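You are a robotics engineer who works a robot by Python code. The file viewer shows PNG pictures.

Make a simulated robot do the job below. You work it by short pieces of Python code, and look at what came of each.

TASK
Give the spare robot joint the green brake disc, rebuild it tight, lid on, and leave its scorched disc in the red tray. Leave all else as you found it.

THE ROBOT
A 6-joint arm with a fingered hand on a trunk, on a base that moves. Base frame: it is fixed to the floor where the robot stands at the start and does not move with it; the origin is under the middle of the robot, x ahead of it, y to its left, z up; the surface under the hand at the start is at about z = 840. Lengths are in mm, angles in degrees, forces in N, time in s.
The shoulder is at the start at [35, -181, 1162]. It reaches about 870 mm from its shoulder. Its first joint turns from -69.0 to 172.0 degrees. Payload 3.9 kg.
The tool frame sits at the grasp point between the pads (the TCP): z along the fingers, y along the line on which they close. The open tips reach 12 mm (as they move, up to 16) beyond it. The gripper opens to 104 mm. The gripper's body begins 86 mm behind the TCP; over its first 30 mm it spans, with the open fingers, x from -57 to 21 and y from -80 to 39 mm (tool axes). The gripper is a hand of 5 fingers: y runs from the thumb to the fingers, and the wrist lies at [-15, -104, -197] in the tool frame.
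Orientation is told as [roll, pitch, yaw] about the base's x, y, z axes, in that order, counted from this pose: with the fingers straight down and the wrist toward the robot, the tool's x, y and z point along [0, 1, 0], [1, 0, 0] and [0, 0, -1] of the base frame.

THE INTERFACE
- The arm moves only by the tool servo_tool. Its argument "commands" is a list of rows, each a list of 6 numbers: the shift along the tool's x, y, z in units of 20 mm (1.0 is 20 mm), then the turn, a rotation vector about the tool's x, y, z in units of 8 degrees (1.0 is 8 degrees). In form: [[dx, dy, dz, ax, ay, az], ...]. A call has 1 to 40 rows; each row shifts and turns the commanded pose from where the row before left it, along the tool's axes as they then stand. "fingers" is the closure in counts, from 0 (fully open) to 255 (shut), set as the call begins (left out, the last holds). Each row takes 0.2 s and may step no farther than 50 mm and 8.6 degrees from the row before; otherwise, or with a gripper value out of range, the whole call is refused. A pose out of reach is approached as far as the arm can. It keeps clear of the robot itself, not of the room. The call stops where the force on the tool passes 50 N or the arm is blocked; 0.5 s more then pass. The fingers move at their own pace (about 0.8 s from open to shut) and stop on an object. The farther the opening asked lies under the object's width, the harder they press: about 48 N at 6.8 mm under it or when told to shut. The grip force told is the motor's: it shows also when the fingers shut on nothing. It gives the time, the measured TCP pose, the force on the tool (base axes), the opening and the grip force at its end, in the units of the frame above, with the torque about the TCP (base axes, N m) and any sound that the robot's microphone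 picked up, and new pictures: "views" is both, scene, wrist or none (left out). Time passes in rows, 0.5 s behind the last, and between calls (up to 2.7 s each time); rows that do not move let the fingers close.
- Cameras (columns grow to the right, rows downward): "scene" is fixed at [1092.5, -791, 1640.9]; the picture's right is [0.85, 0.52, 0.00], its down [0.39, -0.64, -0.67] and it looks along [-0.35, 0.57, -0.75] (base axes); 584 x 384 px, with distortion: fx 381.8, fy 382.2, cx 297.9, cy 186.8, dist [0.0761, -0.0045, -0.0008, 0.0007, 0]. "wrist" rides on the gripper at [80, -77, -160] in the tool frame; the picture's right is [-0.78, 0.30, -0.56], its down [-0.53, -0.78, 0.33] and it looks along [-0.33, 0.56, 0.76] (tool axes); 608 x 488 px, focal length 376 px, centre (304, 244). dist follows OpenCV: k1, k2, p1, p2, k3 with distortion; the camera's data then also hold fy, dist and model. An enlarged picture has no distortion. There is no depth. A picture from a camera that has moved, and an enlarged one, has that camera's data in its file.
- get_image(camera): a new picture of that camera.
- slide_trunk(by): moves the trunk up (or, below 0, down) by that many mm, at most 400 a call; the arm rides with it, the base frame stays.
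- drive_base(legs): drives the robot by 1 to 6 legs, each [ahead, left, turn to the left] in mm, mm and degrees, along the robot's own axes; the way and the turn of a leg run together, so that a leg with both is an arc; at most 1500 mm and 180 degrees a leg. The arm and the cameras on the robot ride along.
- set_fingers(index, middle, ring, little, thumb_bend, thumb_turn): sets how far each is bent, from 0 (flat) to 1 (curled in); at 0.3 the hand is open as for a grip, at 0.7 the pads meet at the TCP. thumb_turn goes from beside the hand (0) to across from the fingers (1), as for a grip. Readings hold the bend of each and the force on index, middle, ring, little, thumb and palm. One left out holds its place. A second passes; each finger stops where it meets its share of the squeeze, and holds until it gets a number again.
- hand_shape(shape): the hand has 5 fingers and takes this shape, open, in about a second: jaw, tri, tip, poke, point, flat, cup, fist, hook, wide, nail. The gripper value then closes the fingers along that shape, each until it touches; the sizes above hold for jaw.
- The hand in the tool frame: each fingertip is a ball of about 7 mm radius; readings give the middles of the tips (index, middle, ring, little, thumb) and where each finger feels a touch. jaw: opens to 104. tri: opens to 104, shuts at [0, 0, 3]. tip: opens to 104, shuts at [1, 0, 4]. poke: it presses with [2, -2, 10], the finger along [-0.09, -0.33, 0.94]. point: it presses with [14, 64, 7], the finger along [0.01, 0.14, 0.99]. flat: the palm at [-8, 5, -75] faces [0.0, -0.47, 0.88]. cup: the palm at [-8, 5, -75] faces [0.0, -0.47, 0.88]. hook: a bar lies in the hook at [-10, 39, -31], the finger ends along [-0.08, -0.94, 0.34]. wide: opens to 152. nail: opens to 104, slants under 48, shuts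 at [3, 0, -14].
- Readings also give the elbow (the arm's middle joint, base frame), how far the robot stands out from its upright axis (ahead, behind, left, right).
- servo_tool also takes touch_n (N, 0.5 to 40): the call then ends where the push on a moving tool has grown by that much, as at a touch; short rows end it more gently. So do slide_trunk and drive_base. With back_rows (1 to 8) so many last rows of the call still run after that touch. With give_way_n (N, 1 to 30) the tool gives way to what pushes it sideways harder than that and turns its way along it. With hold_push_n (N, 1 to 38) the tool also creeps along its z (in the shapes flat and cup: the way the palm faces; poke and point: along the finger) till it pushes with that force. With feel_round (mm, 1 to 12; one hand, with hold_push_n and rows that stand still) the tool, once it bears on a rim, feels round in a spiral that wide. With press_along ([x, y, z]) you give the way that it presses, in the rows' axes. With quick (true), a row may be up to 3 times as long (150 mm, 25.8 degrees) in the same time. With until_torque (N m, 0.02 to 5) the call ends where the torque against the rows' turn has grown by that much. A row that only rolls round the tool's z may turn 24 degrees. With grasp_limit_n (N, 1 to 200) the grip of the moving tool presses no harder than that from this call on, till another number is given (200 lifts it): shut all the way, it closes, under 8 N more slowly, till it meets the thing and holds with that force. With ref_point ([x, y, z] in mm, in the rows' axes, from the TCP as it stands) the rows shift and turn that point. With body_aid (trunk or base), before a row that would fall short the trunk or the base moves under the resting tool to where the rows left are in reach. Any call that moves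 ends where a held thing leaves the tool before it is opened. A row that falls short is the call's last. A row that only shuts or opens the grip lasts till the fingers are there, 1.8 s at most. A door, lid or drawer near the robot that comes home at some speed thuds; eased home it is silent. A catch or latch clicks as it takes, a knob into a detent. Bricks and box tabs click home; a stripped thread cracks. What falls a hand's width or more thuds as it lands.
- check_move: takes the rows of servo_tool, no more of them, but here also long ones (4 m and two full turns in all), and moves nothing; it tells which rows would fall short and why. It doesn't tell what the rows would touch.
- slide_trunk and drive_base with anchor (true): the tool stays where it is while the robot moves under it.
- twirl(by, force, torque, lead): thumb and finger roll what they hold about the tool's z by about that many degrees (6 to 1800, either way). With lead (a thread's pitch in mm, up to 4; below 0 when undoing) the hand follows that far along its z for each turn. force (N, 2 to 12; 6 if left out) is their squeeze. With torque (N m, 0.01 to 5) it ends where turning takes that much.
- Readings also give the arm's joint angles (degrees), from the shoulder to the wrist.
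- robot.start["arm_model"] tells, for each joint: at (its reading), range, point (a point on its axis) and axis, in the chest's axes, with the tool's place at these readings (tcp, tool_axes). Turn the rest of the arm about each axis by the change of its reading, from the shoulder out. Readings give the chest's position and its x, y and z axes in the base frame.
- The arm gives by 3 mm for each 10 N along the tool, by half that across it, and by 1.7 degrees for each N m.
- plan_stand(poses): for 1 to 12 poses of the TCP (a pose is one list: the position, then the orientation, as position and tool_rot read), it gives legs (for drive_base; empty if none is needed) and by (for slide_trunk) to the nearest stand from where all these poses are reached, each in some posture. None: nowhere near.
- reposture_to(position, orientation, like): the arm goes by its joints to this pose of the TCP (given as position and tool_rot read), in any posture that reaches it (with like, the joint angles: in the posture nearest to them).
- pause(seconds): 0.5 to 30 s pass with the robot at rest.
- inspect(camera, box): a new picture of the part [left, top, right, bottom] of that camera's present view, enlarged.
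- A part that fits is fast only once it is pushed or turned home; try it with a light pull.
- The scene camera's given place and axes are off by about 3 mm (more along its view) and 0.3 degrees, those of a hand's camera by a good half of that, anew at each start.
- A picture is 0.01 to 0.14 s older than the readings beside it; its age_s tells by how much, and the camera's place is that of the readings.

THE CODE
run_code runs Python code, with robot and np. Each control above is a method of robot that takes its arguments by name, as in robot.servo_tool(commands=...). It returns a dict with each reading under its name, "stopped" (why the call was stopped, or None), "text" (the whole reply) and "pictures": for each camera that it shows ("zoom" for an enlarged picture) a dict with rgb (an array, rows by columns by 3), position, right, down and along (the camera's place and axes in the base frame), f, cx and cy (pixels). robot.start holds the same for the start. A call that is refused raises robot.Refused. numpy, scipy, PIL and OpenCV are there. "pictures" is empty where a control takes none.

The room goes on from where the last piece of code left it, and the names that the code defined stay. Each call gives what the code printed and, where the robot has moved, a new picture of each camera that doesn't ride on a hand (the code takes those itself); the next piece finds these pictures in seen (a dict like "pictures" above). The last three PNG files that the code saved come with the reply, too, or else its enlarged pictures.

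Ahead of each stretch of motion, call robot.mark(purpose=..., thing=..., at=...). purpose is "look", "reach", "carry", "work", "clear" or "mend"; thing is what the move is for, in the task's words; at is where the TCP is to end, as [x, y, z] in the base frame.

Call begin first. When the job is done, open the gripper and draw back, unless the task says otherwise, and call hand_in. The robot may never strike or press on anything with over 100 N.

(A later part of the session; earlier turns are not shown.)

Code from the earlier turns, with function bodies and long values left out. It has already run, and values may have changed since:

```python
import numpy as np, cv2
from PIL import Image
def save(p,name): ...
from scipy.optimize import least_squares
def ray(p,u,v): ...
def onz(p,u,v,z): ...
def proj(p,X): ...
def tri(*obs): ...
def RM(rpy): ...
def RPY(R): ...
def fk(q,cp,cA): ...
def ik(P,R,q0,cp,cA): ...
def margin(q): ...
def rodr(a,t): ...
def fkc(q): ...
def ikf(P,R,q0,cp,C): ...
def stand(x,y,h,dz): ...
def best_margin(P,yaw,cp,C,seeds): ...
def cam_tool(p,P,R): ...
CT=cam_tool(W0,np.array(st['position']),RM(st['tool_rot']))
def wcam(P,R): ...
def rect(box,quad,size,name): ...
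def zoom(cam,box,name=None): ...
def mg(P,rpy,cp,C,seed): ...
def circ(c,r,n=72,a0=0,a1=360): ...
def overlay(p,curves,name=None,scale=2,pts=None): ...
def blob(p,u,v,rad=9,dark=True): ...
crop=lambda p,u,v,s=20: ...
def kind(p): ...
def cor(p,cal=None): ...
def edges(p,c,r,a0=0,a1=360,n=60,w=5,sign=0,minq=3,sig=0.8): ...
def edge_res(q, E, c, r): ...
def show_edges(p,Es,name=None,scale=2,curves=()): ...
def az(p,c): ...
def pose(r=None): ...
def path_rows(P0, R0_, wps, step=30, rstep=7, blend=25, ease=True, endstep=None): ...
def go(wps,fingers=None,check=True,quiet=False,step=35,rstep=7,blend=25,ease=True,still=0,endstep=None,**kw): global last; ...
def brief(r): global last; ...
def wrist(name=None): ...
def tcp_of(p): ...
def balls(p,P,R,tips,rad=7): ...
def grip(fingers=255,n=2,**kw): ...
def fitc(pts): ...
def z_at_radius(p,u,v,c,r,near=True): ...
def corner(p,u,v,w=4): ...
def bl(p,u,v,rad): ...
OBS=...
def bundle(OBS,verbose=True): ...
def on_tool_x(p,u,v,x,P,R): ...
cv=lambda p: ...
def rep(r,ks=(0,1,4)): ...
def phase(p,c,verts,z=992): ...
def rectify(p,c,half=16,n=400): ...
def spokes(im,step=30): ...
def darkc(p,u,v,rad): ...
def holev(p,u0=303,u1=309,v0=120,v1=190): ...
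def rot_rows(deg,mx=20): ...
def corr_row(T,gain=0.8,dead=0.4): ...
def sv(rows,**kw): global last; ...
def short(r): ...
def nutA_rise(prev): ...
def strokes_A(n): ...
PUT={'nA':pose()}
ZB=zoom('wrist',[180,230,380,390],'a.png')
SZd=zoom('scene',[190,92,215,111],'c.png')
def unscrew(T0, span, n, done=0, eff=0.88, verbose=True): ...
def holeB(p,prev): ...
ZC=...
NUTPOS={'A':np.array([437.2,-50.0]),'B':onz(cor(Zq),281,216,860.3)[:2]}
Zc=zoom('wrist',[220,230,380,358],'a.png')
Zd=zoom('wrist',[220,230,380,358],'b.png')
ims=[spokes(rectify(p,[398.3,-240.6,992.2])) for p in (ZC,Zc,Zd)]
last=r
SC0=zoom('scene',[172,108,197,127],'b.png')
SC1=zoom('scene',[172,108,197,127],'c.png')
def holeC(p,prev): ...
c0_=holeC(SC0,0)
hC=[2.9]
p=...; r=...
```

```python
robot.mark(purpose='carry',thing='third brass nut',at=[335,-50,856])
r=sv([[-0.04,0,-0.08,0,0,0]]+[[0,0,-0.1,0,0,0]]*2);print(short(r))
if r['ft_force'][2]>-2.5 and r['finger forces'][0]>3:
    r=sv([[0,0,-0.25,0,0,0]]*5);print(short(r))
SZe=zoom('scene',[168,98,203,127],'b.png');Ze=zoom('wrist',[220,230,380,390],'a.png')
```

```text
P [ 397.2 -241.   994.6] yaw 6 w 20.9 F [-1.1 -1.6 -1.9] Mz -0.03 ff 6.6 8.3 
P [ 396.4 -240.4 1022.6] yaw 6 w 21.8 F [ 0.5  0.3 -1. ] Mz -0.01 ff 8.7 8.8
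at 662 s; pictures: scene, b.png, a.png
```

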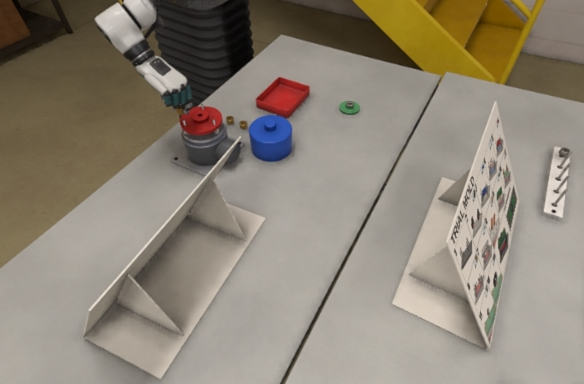

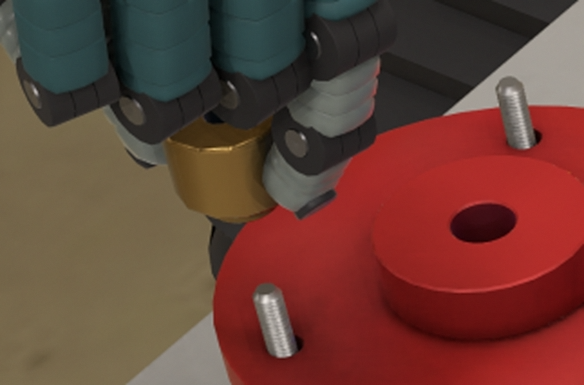

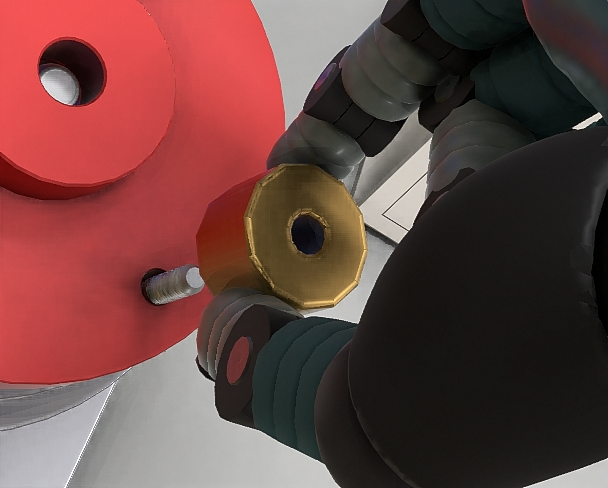

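```python
OBS['sC']=[(Ze,195,277),(SZe,266,289)]
print('stud C',tri(*[(cor(p),u,v) for p,u,v in OBS['sC']]))
r=go([([380,-160,1022],[0,0,-8]),([350,-70,1000],[0,0,-15]),([335,-50,930],None),([335,-50,865],None)],blend=45,quiet=True);print(short(r),r['joint angles'])
r=go([([335,-50,849],None)],step=2.5,ease=False,touch_n=1.5,quiet=True);print(short(r))
PUT['nC']=pose()
SZp=zoom('scene',[172,92,232,142],'a.png')
if r['stopped'] and 851<r['position'][2]<860:
    robot.mark(purpose='clear',thing='third brass nut',at=[335,-50,900])
    r=sv([[0]*6]*2,fingers=165)
    P,_=pose();r=go([([P[0],P[1],885],None)],quiet=True,step=15,ease=False)
    Zq=zoom('wrist',[180,250,380,410],'c.png')
```

```text
stud C (array([ 398.03, -241.04,  984.75]), [0.1, 0.1])
CHECK would fall short: row 4, 5, 6, 7 (row 4: the arm can't take that pose from this posture; short by 16.0 mm and 1.0 degrees; another posture of the arm reaches the last pose; with body_aid the robot looks for a place from which the rows are in reach)
fingertips at the last pose, as now bent (base frame): [[352.0, -54.0, 861.0], [332.0, -57.0, 922.0], [325.0, -73.0, 929.0], [320.0, -84.0, 934.0], [320.0, -46.0, 862.0]]
Traceback (most recent call last):
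  File "code90", line 4, in <module>
    r=go([([380,-160,1022],[0,0,-8]),([350,-70,1000],[0,0,-15]),([335,-50,930],None),([335,-50,865],None)],blend=45,quiet=True);print(short(r),r['joint angles'])
  File "code25", line 8, in go
    print('CHECK',c['text']);raise RuntimeError('not in reach')
                             ^^^^^^^^^^^^^^^^^^^^^^^^^^^^^^^^^^
RuntimeError: not in reach
at 662 s; pictures: scene
```

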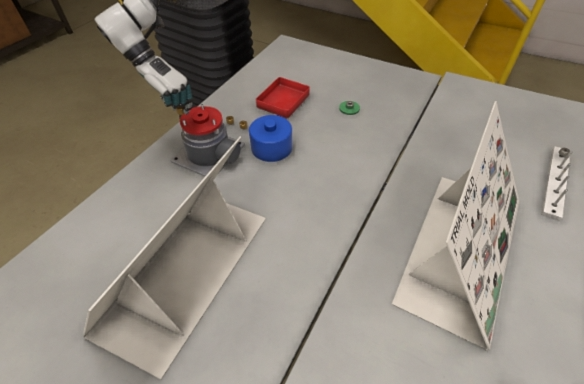

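```python
cp=np.array(last['chest position']);C=np.array(last['chest axes']).T;qs=np.array([35,45,0,80,35,-75,5.])
xs=[310,335,360,385,410,450,500,560]
for z in (1020,950,860):
    print('z',z,'   x:',xs)
    for y in (-240,-180,-120,-60,0,60,120,180,240):
        print('%5d'%y,[mg([x,y,z],[0,0,-15],cp,C,qs)[0] for x in xs])
```

```text
z 1020    x: [310, 335, 360, 385, 410, 450, 500, 560]
 -240 [-99, -99, 22, 31, 33, 23, -99, -99]
 -180 [-99, -99, -99, 29, 33, 32, 29, -99]
 -120 [-99, -99, -99, 26, 31, 27, 31, 16]
  -60 [-99, -99, -99, 29, 24, 22, 25, 36]
    0 [-99, -99, 20, 18, 16, 16, 21, 30]
   60 [-99, 11, 7, 6, 7, 11, 17, 26]
  120 [-6, -4, -2, 0, 3, 8, 14, 24]
  180 [-7, -5, -2, 0, 3, 7, 14, 21]
  240 [-4, -1, 1, 3, 5, 8, 10, 13]
z 950    x: [310, 335, 360, 385, 410, 450, 500, 560]
 -240 [-99, 8, 28, 34, 34, 20, -99, -99]
 -180 [-99, -99, 17, 35, 43, 41, 27, -99]
 -120 [-99, -99, 0, 34, 40, 37, 39, 7]
  -60 [-99, -99, 15, 37, 34, 31, 34, 43]
    0 [-99, -99, 25, 28, 26, 26, 30, 38]
   60 [9, 15, 18, 18, 18, 21, 26, 35]
  120 [8, 8, 10, 12, 14, 18, 23, 28]
  180 [6, 7, 9, 11, 13, 17, 20, 21]
  240 [-3, 0, 1, 3, 5, 8, 11, 13]
z 860    x: [310, 335, 360, 385, 410, 450, 500, 560]
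 -240 [22, 33, 37, 36, 29, -99, -99, -99]
 -180 [-99, 28, 41, 47, 48, 41, -99, -99]
 -120 [-99, 23, 41, 52, 50, 48, 44, -99]
  -60 [-99, 29, 39, 45, 44, 44, 47, 29]
    0 [24, 28, 33, 38, 38, 39, 43, 40]
   60 [19, 23, 28, 32, 33, 35, 37, 34]
  120 [17, 22, 27, 28, 29, 30, 29, 28]
  180 [17, 18, 18, 19, 19, 20, 20, 21]
  240 [0, 2, 4, 6, 7, 9, 12, 14]
at 662 s; pictures: none, as the robot has not moved
```

```python
robot.mark(purpose='carry',thing='third brass nut',at=[385,-5,855])
r=go([([402,-150,1022],[0,0,-8]),([395,-60,1005],[0,0,-15]),([385,-5,930],None),([385,-5,865],None)],blend=45,quiet=True);print(short(r))
r=go([([385,-5,849],None)],step=2.5,ease=False,touch_n=1.5,quiet=True);print(short(r))
PUT['nC']=pose()
SZp=zoom('scene',[172,92,232,142],'a.png')
if r['stopped'] and 851<r['position'][2]<860:
    robot.mark(purpose='clear',thing='third brass nut',at=[385,-5,900])
    r=sv([[0]*6]*2,fingers=165)
    P,_=pose();r=go([([P[0],P[1],885],None)],quiet=True,step=15,ease=False)
    Zq=zoom('wrist',[180,250,380,410],'c.png')
```

```text
P [387.9  -8.1 863.9] yaw -15 w 21.8 F [ 0.3 -0.2 -1. ] Mz 0.00 ff 8.6 8.5 
P [384.8  -4.2 856.3] yaw -15 w 21.6 F [ 0.6 -0.8 -0.8] Mz 0.00 ff 9.0 9.0 stopped in row 6: the force on the tool changed by as much as was asked; the commanded pose now lies on the row's line, as far along as the tool got
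at 669 s; pictures: scene, a.png, c.png
```

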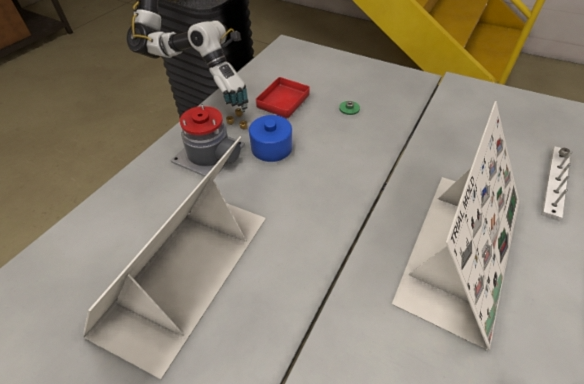

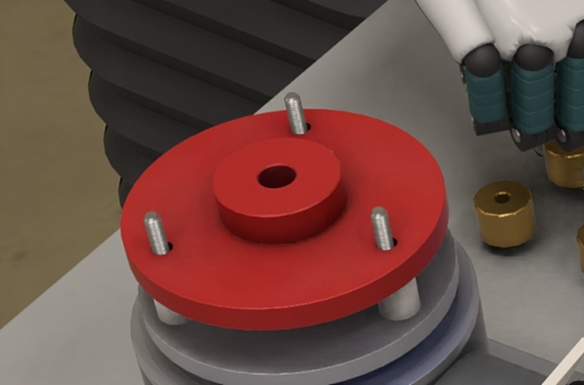

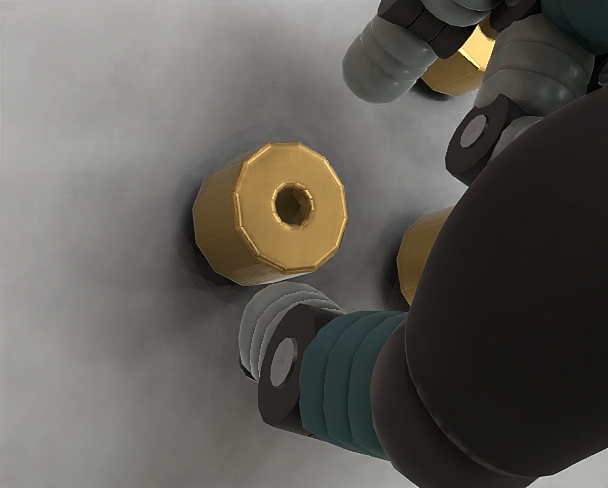

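```python
NUTPOS['C']=onz(cor(Zq),294,204,860.3)[:2];print(NUTPOS)
AX0=np.array([419.1,-199.8])
def fit_circle(obs,c,r,it=3,show=None,fixz=False):
    # obs: (pic,a0,a1,w,sign); returns centre, r
    x=np.array([*c,r],float)
    for k in range(it):
        Es=[edges(p,x[:3],x[3],a0,a1,40,w if k==0 else max(2.5,w/2),sg) for p,a0,a1,w,sg in obs]
        def f(y):
            z=c[2] if fixz else y[2]
            return np.concatenate([edge_res(cor(o[0]),E,[y[0],y[1],z],y[3])/(o[0]['f']/np.linalg.norm(o[0]['position']-x[:3])) for o,E in zip(obs,Es) if len(E)]+[[1e-3*(y[2]-c[2])]])
        s=least_squares(f,x,loss='soft_l1',f_scale=.15);x=s.x
    if show: Image.fromarray(np.hstack([cv2.resize(show_edges(o[0],[E],None,1,[circ(x[:3],x[3])]),(520,400)) for o,E in zip(obs,Es)])).save(show)
    return x,round(float(np.sqrt(np.mean(s.fun**2))),2),[len(E) for E in Es]
print('hub top',fit_circle([(SZp,0,360,8,0),(ZC,-150,30,14,0),(Ze,110,260,14,0)],[419.5,-200,983],22,show='a.png'))
print('hub hole',fit_circle([(SZp,0,360,6,0),(ZC,0,360,12,0),(Ze,0,360,12,0)],[419.5,-200,983],6.5,show='b.png'))
print('plate top',fit_circle([(SZp,-130,60,8,0),(ZC,-100,-50,14,0),(Ze,-110,-40,14,0),(ZB,70,150,12,0)],[419.5,-200,971],58,show='c.png'))
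```

```text
{'A': array([437.2, -50. ]), 'B': array([385.45, -53.36]), 'C': array([386.85,  -6.25])}
hub top (array([ 419.36, -199.59,  983.02,   22.84]), 0.26, [37, 28, 22])
hub hole (array([ 419.34, -199.92,  983.  ,    6.78]), 0.39, [40, 39, 40])
plate top (array([ 419.41, -200.  ,  970.04,   57.52]), 0.4, [39, 40, 27, 39])
at 669 s; pictures: a.png, b.png
```

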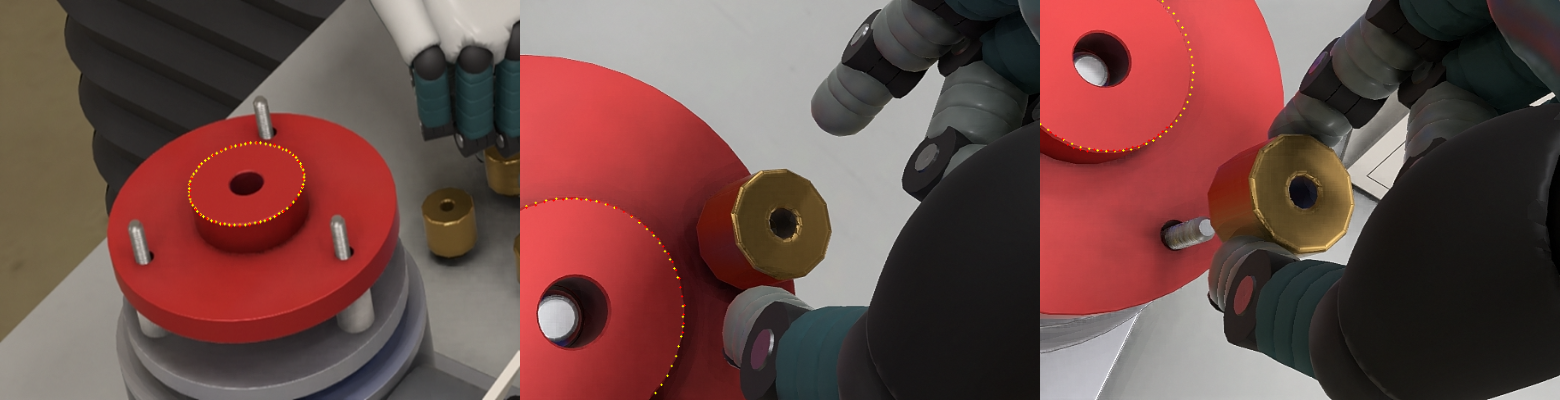

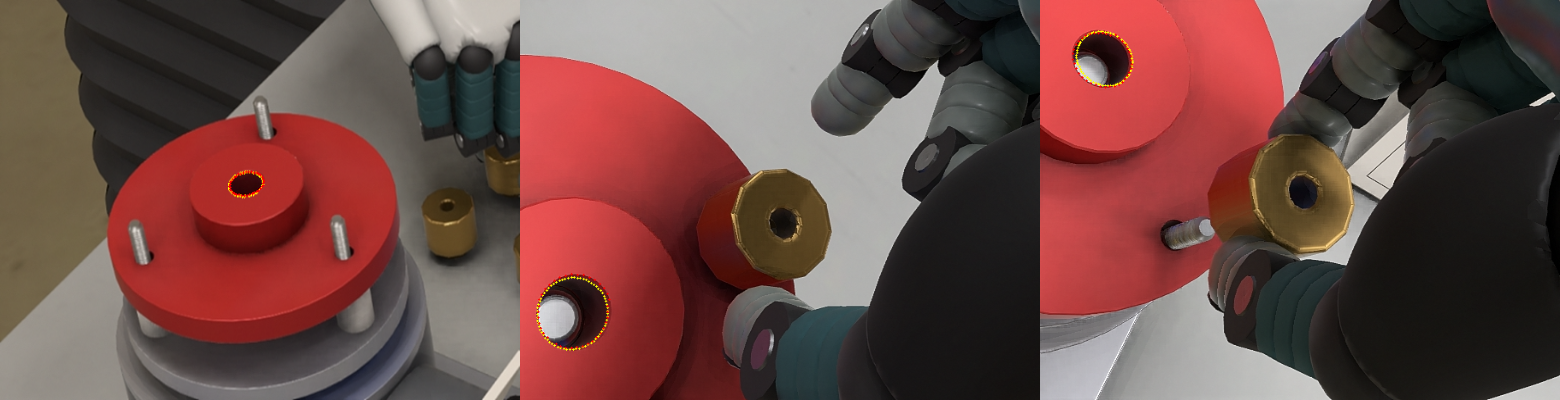

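```python
robot.mark(purpose='reach',thing='red plate',at=[419.3,-199.9,983])
r=go([([395,-25,960],None)],quiet=True)
r=robot.hand_shape(shape='tri');last=r
r=go([([405,-70,1020],None),([419.3,-199.9,1025],[0,0,-33]),([419.3,-199.9,996],None)],fingers=118,blend=35,quiet=True,still=1);print(short(r))
NA=np.array([419.3,-199.9,983.])
ZR0=zoom('wrist',[160,200,400,440],'c.png')
r=go([([419.3,-199.9,980],None)],step=2.5,ease=False,touch_n=1.5,quiet=True);print(short(r));rep(r)
ZR=zoom('wrist',[200,210,400,400],'a.png');SZR=zoom('scene',[172,92,232,142],'b.png')
```

```text
P [ 416.9 -199.   993.5] yaw -33 w 54.9 F [-0.4 -0.3  0.9] Mz -0.02 ff 0.0 0.0 
P [ 420.7 -200.4  982.5] yaw -33 w 55.4 F [-1.  -0.6  0.6] Mz -0.01 ff 0.7 0.0 stopped in row 6: the force on the tool changed by as much as was asked; the commanded pose now lies on the row's line, as far along as the tool got
P [ 420.7 -200.4  982.5] nut [-0.35 -1.45 -0.5 ] w 55.4 Ft [-1.05 -0.51 -0.59] M [-0.09 -0.03  0.01] 
     f0[ 9.1 35.5  3.8] r38.1 az-19 z978.6 f1[-9.  34.8  4.1] r37.3 az-46 z978.4 f4[ -0.4 -35.9   3. ] r34.5 az147 z979.6 
    ff [0.7, 0.0, 0.1, 0.0, 0.0, 0.1] [[12.6, 37.4, 12.2], None, None, None, None]
at 676 s; pictures: scene, c.png, a.png, b.png
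```

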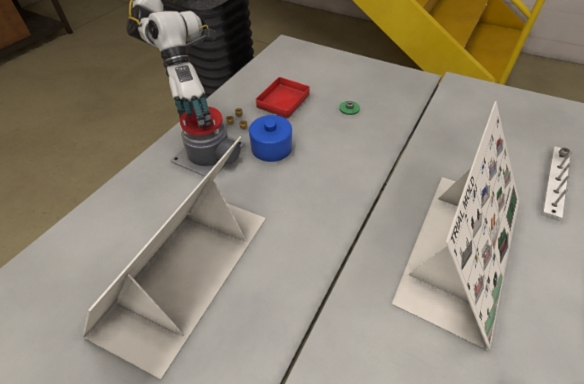

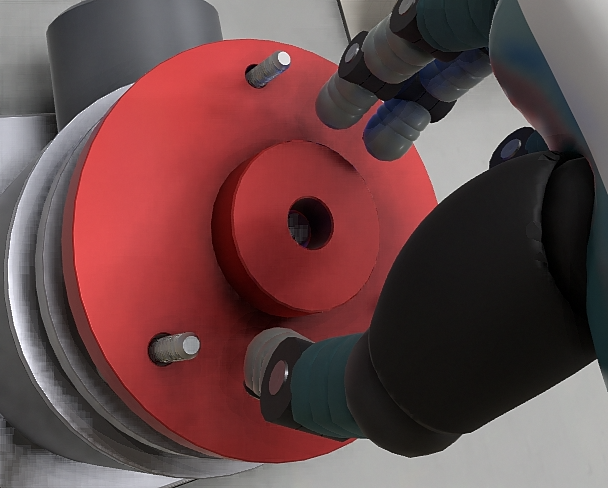

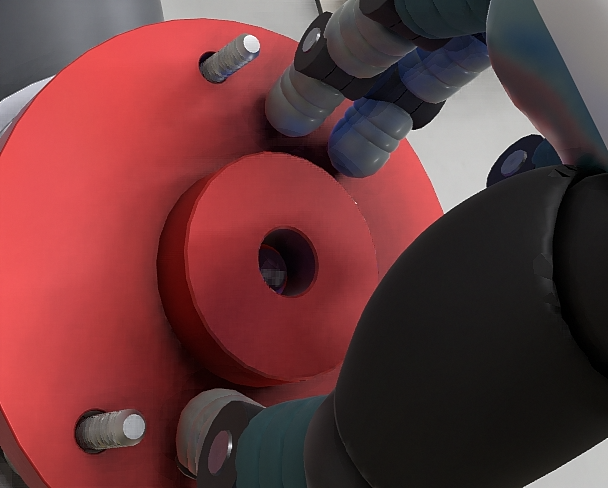

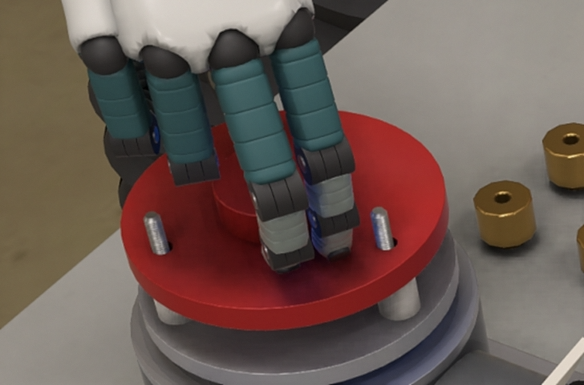

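```python
r=sv([[0,-0.02,-0.01,0,0,0]]+[[0]*6]*3,fingers=154,grasp_limit_n=7);rep(r)
r=sv([[0]*6]*2,fingers=168,grasp_limit_n=14);rep(r)
REDGRIP=pose();ZRg=zoom('wrist',[200,210,400,400],'c.png')
if r['finger forces'][4]>5 and abs(r['ft_force'][2])<6:
    robot.mark(purpose='carry',thing='red plate',at=[595,70,861])
    r=sv([[0,0,-0.1,0,0,0]]*2+[[0,0,-0.15,0,0,0]]*2);print(short(r))
    if r['ft_force'][2]>-5 and not r['stopped']:
        r=sv([[0,0,-0.25,0,0,0]]*5);print(short(r));rep(r)
ZR=zoom('wrist',[160,200,400,440],'a.png');SZR=zoom('scene',[172,85,232,142],'b.png')
```

```text
P [ 420.2 -200.3  982.8] nut [-0.16 -0.97 -0.2 ] w 40.1 Ft [-0.02 -0.23 -0.71] M [0.   0.   0.03] 
     f0[ 8.1 27.9  4.6] r30.0 az-17 z978.1 f1[-10.   27.    3.7] r29.7 az-52 z979.1 f4[  0.  -28.8   3.5] r27.8 az147 z979.4 
    ff [2.0, 1.1, 0.1, 0.0, 1.8, 0.1] [[7.5, 24.0, 7.2], [-6.4, 22.1, 4.1], None, None, [-0.1, -22.0, 2.7]]
P [ 418.2 -200.8  983.4] nut [1.36 0.43 0.39] w 39.9 Ft [ 0.1  -0.51 -0.39] M [-0.02  0.   -0.02] 
     f0[ 9.1 26.7  4.4] r27.4 az-17 z978.9 f1[-8.8 25.6  3.1] r27.1 az-55 z980.3 f4[ -0.5 -27.4   3.3] r27.9 az151 z980.2 
    ff [7.2, 5.8, 0.1, 0.1, 13.3, 0.0] [[6.8, 23.4, 4.1], [-7.2, 21.7, 4.3], None, None, [0.8, -22.2, 3.1]]
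P [ 420.2 -200.9  992. ] yaw -33 w 39.2 F [-1.4  0.9 -5.2] Mz 0.01 ff 6.4 12.9
at 680 s; pictures: scene, c.png, a.png, b.png
```

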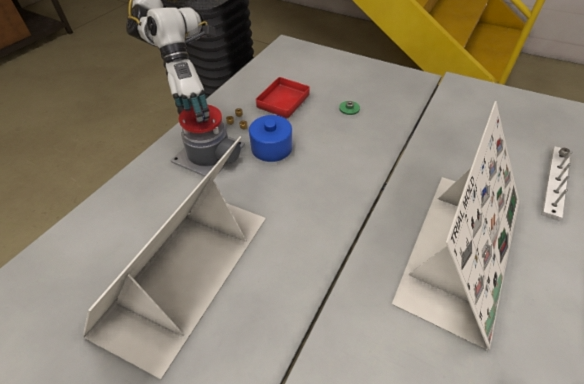

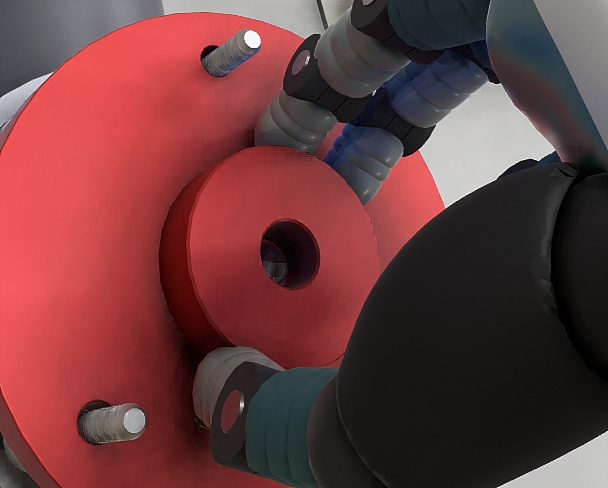

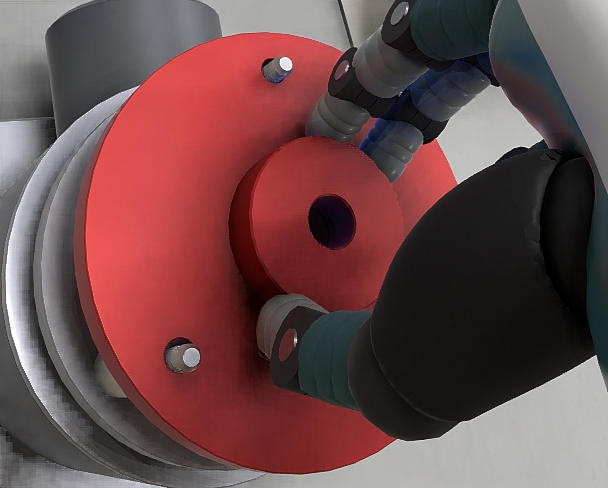

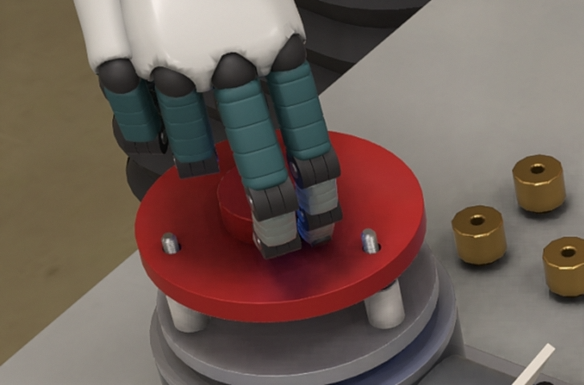

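```python
def toolcam(p):
    # picture p expressed in the tool frame (calibrated), independent of pose noise
    q=dict(p);q.update(position=CT['position'],right=CT['right'],down=CT['down'],along=CT['along']);return cor(q)
def in_tool(p,u,v,z):
    return onz(toolcam(p),u,v,z)
print(in_tool(ZRg,290,255,0.4),in_tool(ZR,332,221.5,0.4))
r=sv([[0]*6]*2,fingers=178,grasp_limit_n=20);rep(r)
r=sv([[0,0,-0.15,0,0,0]]*2+[[0,0,-0.25,0,0,0]]*4+[[0]*6]*2);print(short(r),r['mean force']);rep(r)
ZR=zoom('wrist',[160,200,400,440],'a.png');SZR=zoom('scene',[172,85,232,142],'b.png')
```

```text
[-0.32  0.76  0.4 ] [0.13 0.7  0.4 ]
P [ 420.4 -200.9  992.4] nut [ 0.31 -1.43  9.4 ] w 36.4 Ft [-0.44 -0.65  5.22] M [ 0.04  0.04 -0.01] 
     f0[ 9.2 26.   4.4] r28.9 az-15 z987.8 f1[-8.7 26.2  4.1] r29.1 az-51 z988.3 f4[ -0.5 -27.4   3.3] r26.0 az149 z989.2 
    ff [9.2, 9.3, 0.0, 0.1, 17.9, 0.0] [[7.3, 22.5, 4.4], [-7.2, 21.7, 3.3], None, None, [-0.1, -22.8, 3.7]]
P [ 418.4 -201.2 1018.2] yaw -33 w 36.2 F [ 0.2 -0.9 -4. ] Mz 0.01 ff 9.5 17.8  [0.28, 0.3, -5.11]
P [ 418.4 -201.2 1018.2] nut [ 1.76  0.17 35.19] w 36.2 Ft [0.43 0.09 5.11] M [ 0.03  0.01 -0.01] 
     f0[ 9.2 26.   4.4] r27.0 az-17 z1013.7 f1[-8.7 26.2  4.1] r28.1 az-55 z1014.1 f4[ -0.5 -27.4   3.3] r27.5 az151 z1015.0 
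    ff [9.5, 9.4, 0.0, 0.1, 17.8, 0.1] [[6.7, 21.8, 4.4], [-7.5, 22.1, 3.3], None, None, [-0.1, -21.9, 3.0]]
at 683 s; pictures: scene, a.png, b.png
```

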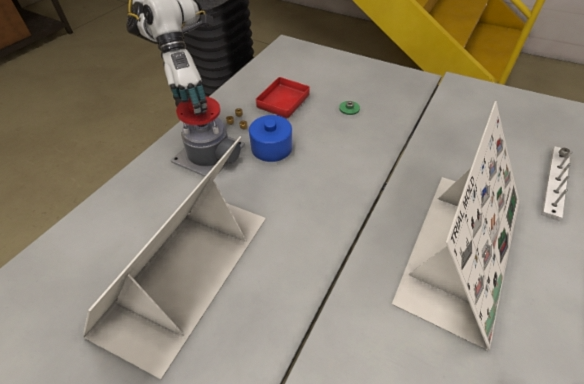

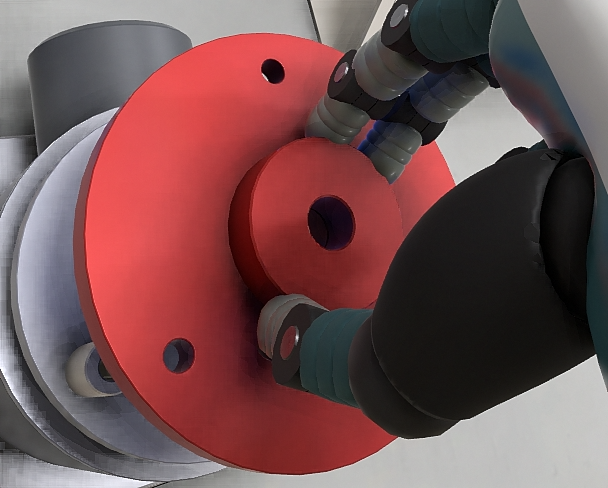

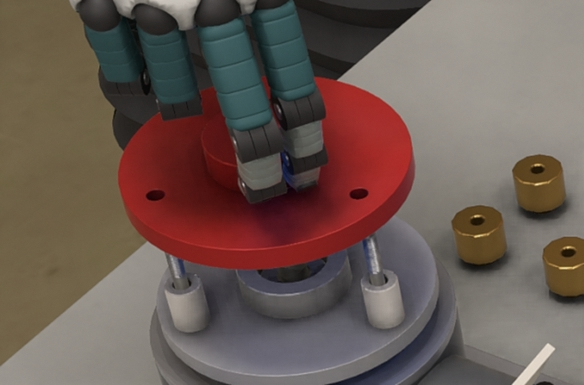

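```python
REDHELD=ZR
r=go([([470,-90,1018],None),([590,60,965],None),([598,75,910],None),([598,75,874],None)],blend=50,step=25,quiet=True);print(short(r),r['joint angles'])
r=go([([598,75,854],None)],step=2.5,ease=False,touch_n=3.5,quiet=True);print(short(r))
r=robot.pause(seconds=0.5);last=r;print(r['mean force'])
PUT['red']=pose()
ZR=zoom('wrist',[160,200,400,440],'a.png');SZR=zoom('scene',[255,85,345,165],'b.png');SS=zoom('scene',[175,100,235,150],'c.png')
```

```text
P [602.3  75.2 875.2] yaw -33 w 35.5 F [ 0.1  0.1 -5.8] Mz 0.02 ff 10.2 19.1  [57.3, 5.9, 0.0, 40.1, -15.8, -62.9, 32.5]
P [598.5  74.7 863.4] yaw -33 w 35.3 F [-0.1 -0.1 -2.5] Mz -0.01 ff 9.6 18.9 stopped in row 8: the force on the tool changed by as much as was asked; the commanded pose now lies on the row's line, as far along as the tool got
[-0.78, 0.26, -3.23]
at 689 s; pictures: scene, a.png, b.png, c.png
```

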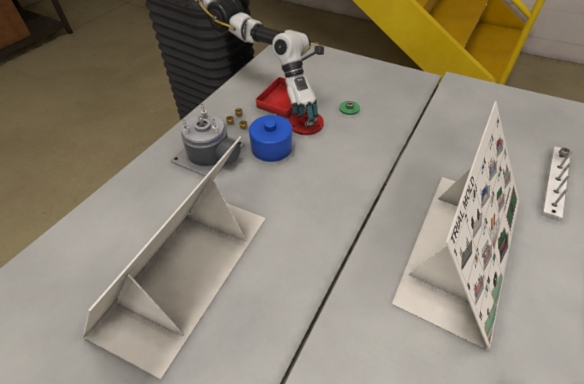

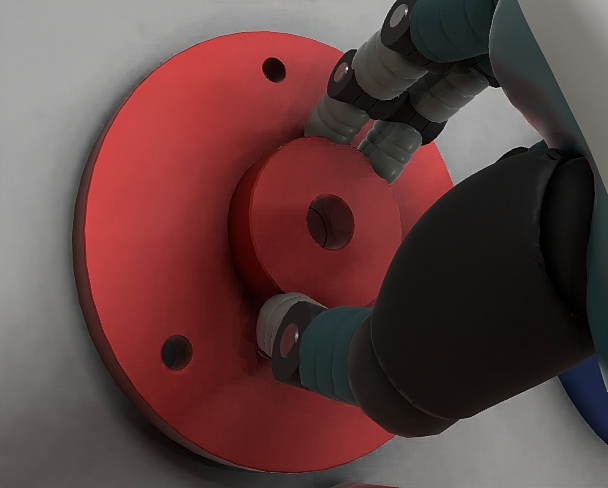

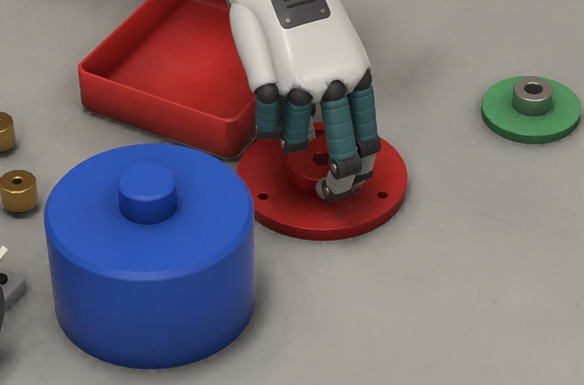

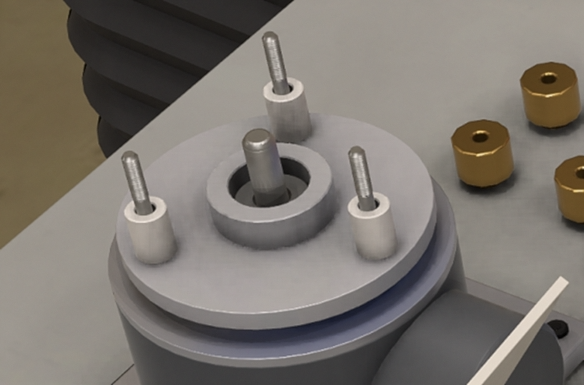

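```python
r=sv([[0,0,0.04,0,0,0]]*2+[[0]*6]*2);print(short(r),r['mean force'])
if r['mean force'][2]<-1.5:
    r=sv([[0,0,0.04,0,0,0]]+[[0]*6]*2);print(short(r),r['mean force'])
PUT['red']=pose()
robot.mark(purpose='clear',thing='red plate',at=[590,65,910])
r=sv([[0]*6]*2,fingers=118)
P,_=pose();r=go([([P[0],P[1],895],None)],quiet=True,step=15,ease=False)
ZRT=zoom('wrist',[140,200,380,440],'a.png')
for n,uv in dict(A=(357,149),B=(269,35),C=(129,154)).items(): print('stud',n,onz(cor(SS),*uv,984.6))
STUD={'A':np.array([465.2,-197.5]),'B':np.array([393.9,-160.9]),'C':np.array([398.0,-241.0])}
def z_on_axis(p,u,v,c):
    o,d=ray(cor(p),u,v);t=((np.array(c[:2])-o[:2])@d[:2])/(d[:2]@d[:2]);X=o+t*d;return X
print('spacer tops',z_on_axis(SS,368,204,STUD['A']),z_on_axis(SS,283,90,STUD['B']),z_on_axis(SS,145,209,STUD['C']))
print('spacer bottom',z_at_radius(SS,376,259,STUD['A'],8),'dia',np.linalg.norm(onz(cor(SS),348,206,961)-onz(cor(SS),389,203,961)))
print('shaft top',z_on_axis(SS,258,136,AX0),'ring top',z_on_axis(SS,270,182,AX0),np.linalg.norm(onz(cor(SS),207,187,952)-onz(cor(SS),333,178,952)))
print('grey top',z_on_axis(SS,276,213,AX0),np.linalg.norm(onz(cor(SS),116,228,940)-onz(cor(SS),435,200,940)))
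```

```text
P [598.9  74.9 863.2] yaw -33 w 35.3 F [ 0.3 -1.3 -1.2] Mz 0.01 ff 9.4 19.1  [-0.24, -0.59, -0.93]
stud A [ 464.8  -196.78  984.6 ]
stud B [ 394.09 -161.58  984.6 ]
stud C [ 398.03 -240.84  984.6 ]
spacer tops [ 465.34 -197.35  960.43] [ 394.08 -160.7   959.09] [ 398.28 -240.65  959.79]
spacer bottom 941.5135848652728 dia 14.566356344414858
shaft top [ 419.15 -199.74  973.75] ring top [ 419.45 -199.4   952.61] 45.58946778845358
grey top [ 419.17 -199.72  938.19] 116.05480164532487
at 693 s; pictures: scene, a.png
```

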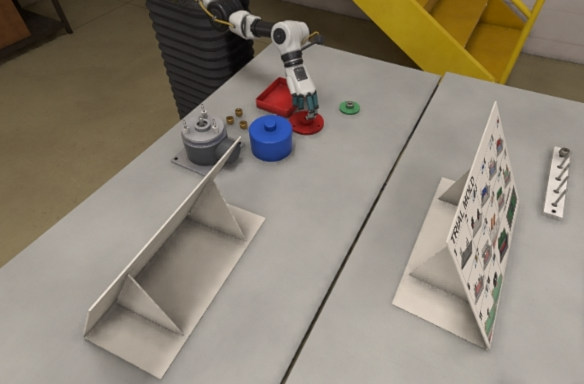

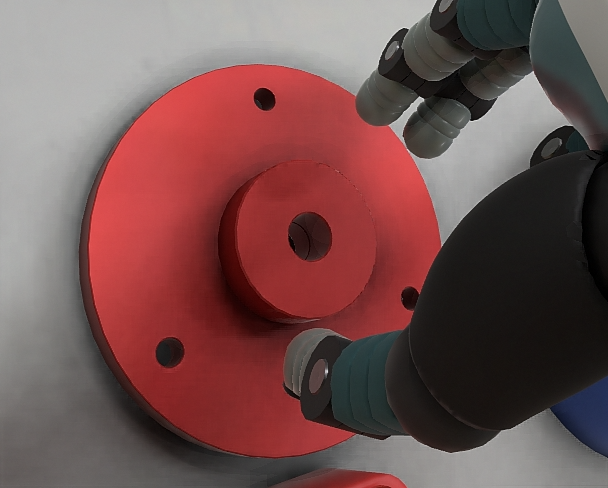

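```python
def scene_in_tool(p,P,R):
    q=cor(p);o=dict(q);o['position']=R.T@(q['position']-P)
    for k in ('right','down','along'): o[k]=R.T@q[k]
    return o
a=scene_in_tool(SZd,np.array([396.7,-163.6,985.3]),RM([0,0,48]));b=scene_in_tool(SC1,np.array([398.6,-242.9,985.5]),RM([0,0,6]))
for n,u1,u2 in [('little PIP',(310,183),(52,195)),('ring PIP',(370,178),(160,205)),('mid PIP',(410,188),(270,188))]:
    print(n,tri((a,*u1),(b,*u2)))
for x in (-42,-45): print('little DIP',(lambda o,d:o+d*(x-o[0])/d[0])(*ray(a,195,128)))
for n,yaw in (('A',-65),('B',5),('C',-30)):
    R=RM([0,0,yaw]);T_=np.r_[STUD[n],958.]
    print(n,'shaft',R.T@(np.r_[AX0,974]-T_),[ (m,R.T@(np.r_[STUD[m],984.6]-T_)) for m in 'ABC' if m!=n])
```

```text
little PIP (array([-50.1 ,   6.17, -46.06]), [0.3, 0.3])
ring PIP (array([-38.04,  16.09, -37.75]), [0.5, 0.5])
mid PIP (array([-20.19,  21.88, -26.15]), [4.0, 4.0])
little DIP [-42.   -10.52 -55.41]
little DIP [-45.   -10.49 -57.42]
A shaft [-42.75 -17.4  -16.  ] [('B', array([-49.15, -63.3 , -26.6 ])), ('C', array([-79.29,  11.02, -26.6 ]))]
B shaft [-40.95  21.71 -16.  ] [('A', array([-42.67,  67.84, -26.6 ])), ('C', array([-80.15,  -2.9 , -26.6 ]))]
C shaft [ 46.23  -2.33 -16.  ] [('A', array([ 71.27,  36.45, -26.6 ])), ('B', array([ 67.32, -43.6 , -26.6 ]))]
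at 693 s; pictures: none, as the robot has not moved
```

```python
def settle(T,tol=1.2,gain=.8,n=2):
    for k in range(n):
        if np.abs(pose()[0]-np.array(T)).max()<=tol: break
        sv([corr_row(T,gain),[0]*6])
robot.mark(purpose='reach',thing='first spacer',at=[465.2,-197.5,958])
r=robot.hand_shape(shape='tip');last=r
S=STUD['A'];NA=np.r_[S,960.]
r=go([([580,50,985],None),([S[0]+5,S[1]+10,1020],[0,0,-65]),([S[0],S[1],1005],None),([S[0],S[1],968],None)],fingers=186,blend=25,quiet=True);print(short(r))
r=go([([S[0],S[1],958],None)],step=3,ease=False,touch_n=2,quiet=True,still=1);print(short(r))
settle([S[0],S[1],958]);rep(last,(0,4))
Za=zoom('wrist',[220,220,400,370],'a.png');SZa=zoom('scene',[185,100,235,140],'b.png')
```

```text
P [ 466.1 -196.3  966. ] yaw -65 w 27.9 F [-0.3  0.5  0.2] Mz 0.02 ff 0.1 0.0 
P [ 465.2 -198.9  956.6] yaw -65 w 27.9 F [-0.3  0.7  0.2] Mz -0.04 ff 0.0 0.0 
P [ 465.5 -197.   957.9] nut [-0.47  0.31 -2.1 ] w 27.9 Ft [0.05 0.36 0.3 ] M [-0.02 -0.02  0.01] 
     f0[-0.4 21.2  4.3] r20.9 az-65 z953.5 f4[  0.3 -22.2   2.7] r22.6 az113 z955.3 
    ff [0.1, 0.0, 0.0, 0.0, 0.0, 0.0] None
at 698 s; pictures: scene, a.png, b.png
```

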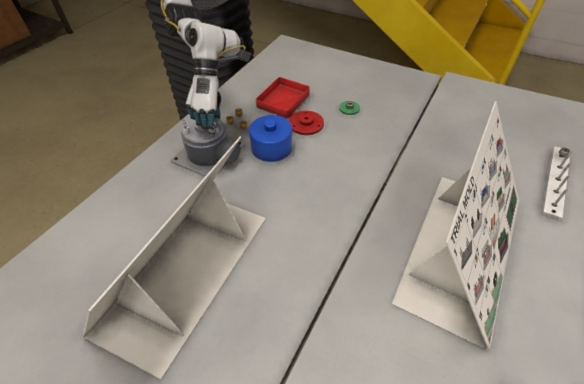

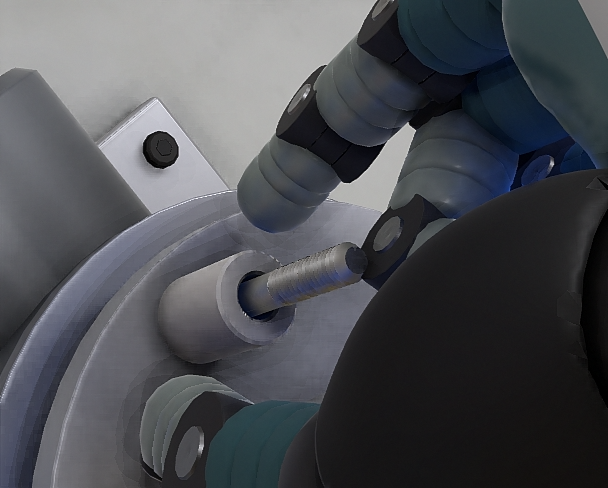

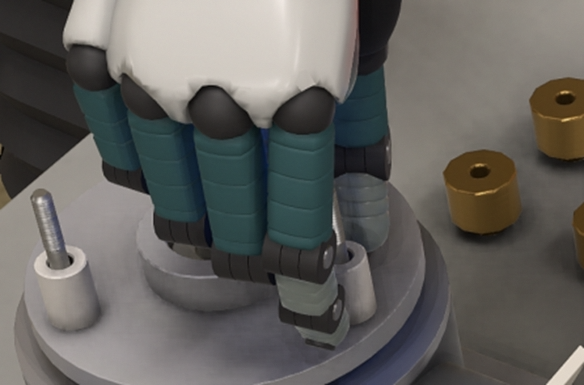

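```python
r=sv([[0]*6]*5,fingers=230,grasp_limit_n=6);rep(r,(0,4))
if min(r['finger forces'][0],r['finger forces'][4])>2 and abs(r['ft_force'][2])<4:
    robot.mark(purpose='carry',thing='first spacer',at=[437,-5,858])
    r=sv([[0,0,-0.15,0,0,0]]*2+[[0,0,-0.3,0,0,0]]*9);print(short(r));rep(r,(0,4))
Za=zoom('wrist',[220,220,400,370],'a.png');SZa=zoom('scene',[185,90,235,135],'b.png')
```

```text
P [ 465.5 -196.8  957.7] nut [-0.56  0.49 -2.31] w 12.5 Ft [-0.08 -0.25 -0.1 ] M [ 0.02 -0.01 -0.04] 
     f0[ 0.8 12.8  4.4] r12.3 az-58 z953.2 f4[  0.2 -11.6   1.8] r12.1 az111 z956.0 
    ff [4.6, 0.1, 0.1, 0.1, 4.9, 0.1] [[1.4, 7.4, 4.1], None, None, None, [-0.4, -5.9, 2.1]]
P [ 465.4 -197.5 1020. ] yaw -65 w 11.8 F [ 1.1  0.5 -0.8] Mz 0.00 ff 4.8 4.8 
P [ 465.4 -197.5 1020. ] nut [-0.5   0.23 60.  ] w 11.8 Ft [1.2  0.02 0.81] M [-0.    0.01 -0.  ] 
     f0[ 0.8 12.8  4.4] r12.9 az-60 z1015.5 f4[ -1.3 -12.5   3.3] r12.5 az120 z1016.8 
    ff [4.8, 0.0, 0.1, 0.1, 4.8, 0.0] [[1.5, 7.6, 4.0], None, None, None, [-0.3, -5.9, 2.8]]
at 703 s; pictures: scene, a.png, b.png
```

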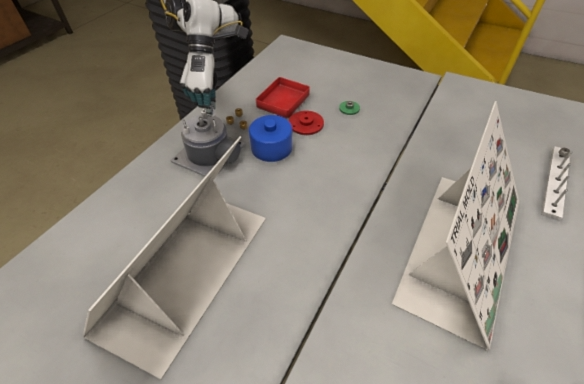

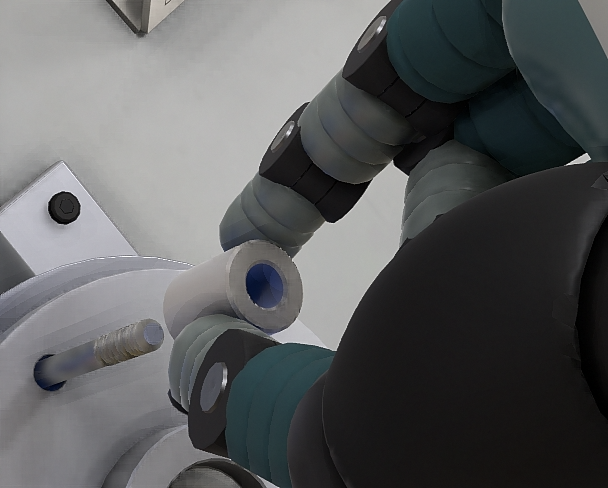

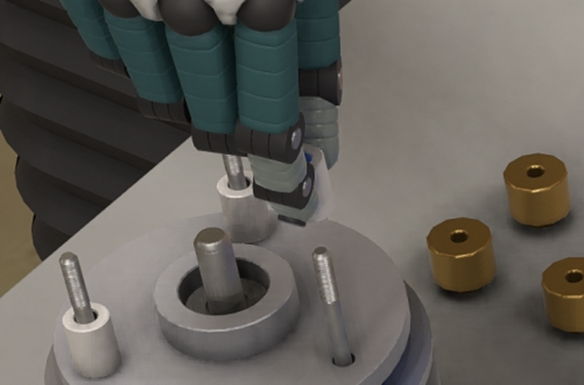

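```python
c=in_tool(Za,264,286,-2.3);print(c)
overlay(toolcam(Za),[circ(c,7.3),circ(c+[0,0,20],7.3)],'a.png',2)
OBS['sA']=[(Za,152,334),(SZa,320,251)];print(tri(*[(cor(p),u,v) for p,u,v in OBS['sA']]))
def put_small(key,xy,ztouch,vias,yaw=-15,thing='',open_to=186,tn=1.2):
    r=go(vias+[([xy[0],xy[1],930],[0,0,yaw]),([xy[0],xy[1],ztouch+9],None)],blend=45,quiet=True);print(short(r))
    r=go([([xy[0],xy[1],ztouch-5],None)],step=2,ease=False,touch_n=tn,quiet=True);print(short(r))
    PUT[key]=pose()
    if not (r['stopped'] and 'force on the tool changed' in r['stopped'] and abs(r['position'][2]-ztouch)<2.8): print('NOT RELEASED');return None
    robot.mark(purpose='clear',thing=thing,at=[xy[0],xy[1],890])
    sv([[0]*6]*2,fingers=open_to)
    P,_=pose();go([([P[0],P[1],888],None)],quiet=True,step=15,ease=False)
    return zoom('wrist',[180,250,380,410],'c.png')
Zq=put_small('s1',(437,-5),857.7,[([448,-90,1018],[0,0,-35])],thing='first spacer')
```

```text
[-0.4   1.01 -2.3 ]
(array([ 465.27, -198.05,  985.45]), [0.1, 0.1])
P [436.3  -7.2 865.4] yaw -15 w 11.8 F [0.3 0.5 1. ] Mz 0.01 ff 4.8 4.7 
P [436.2  -4.8 856.7] yaw -15 w 11.8 F [-0.1 -0.1  1.1] Mz 0.01 ff 4.9 4.9 stopped in row 7: the force on the tool changed by as much as was asked; the commanded pose now lies on the row's line, as far along as the tool got
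at 710 s; pictures: scene, a.png, c.png
```

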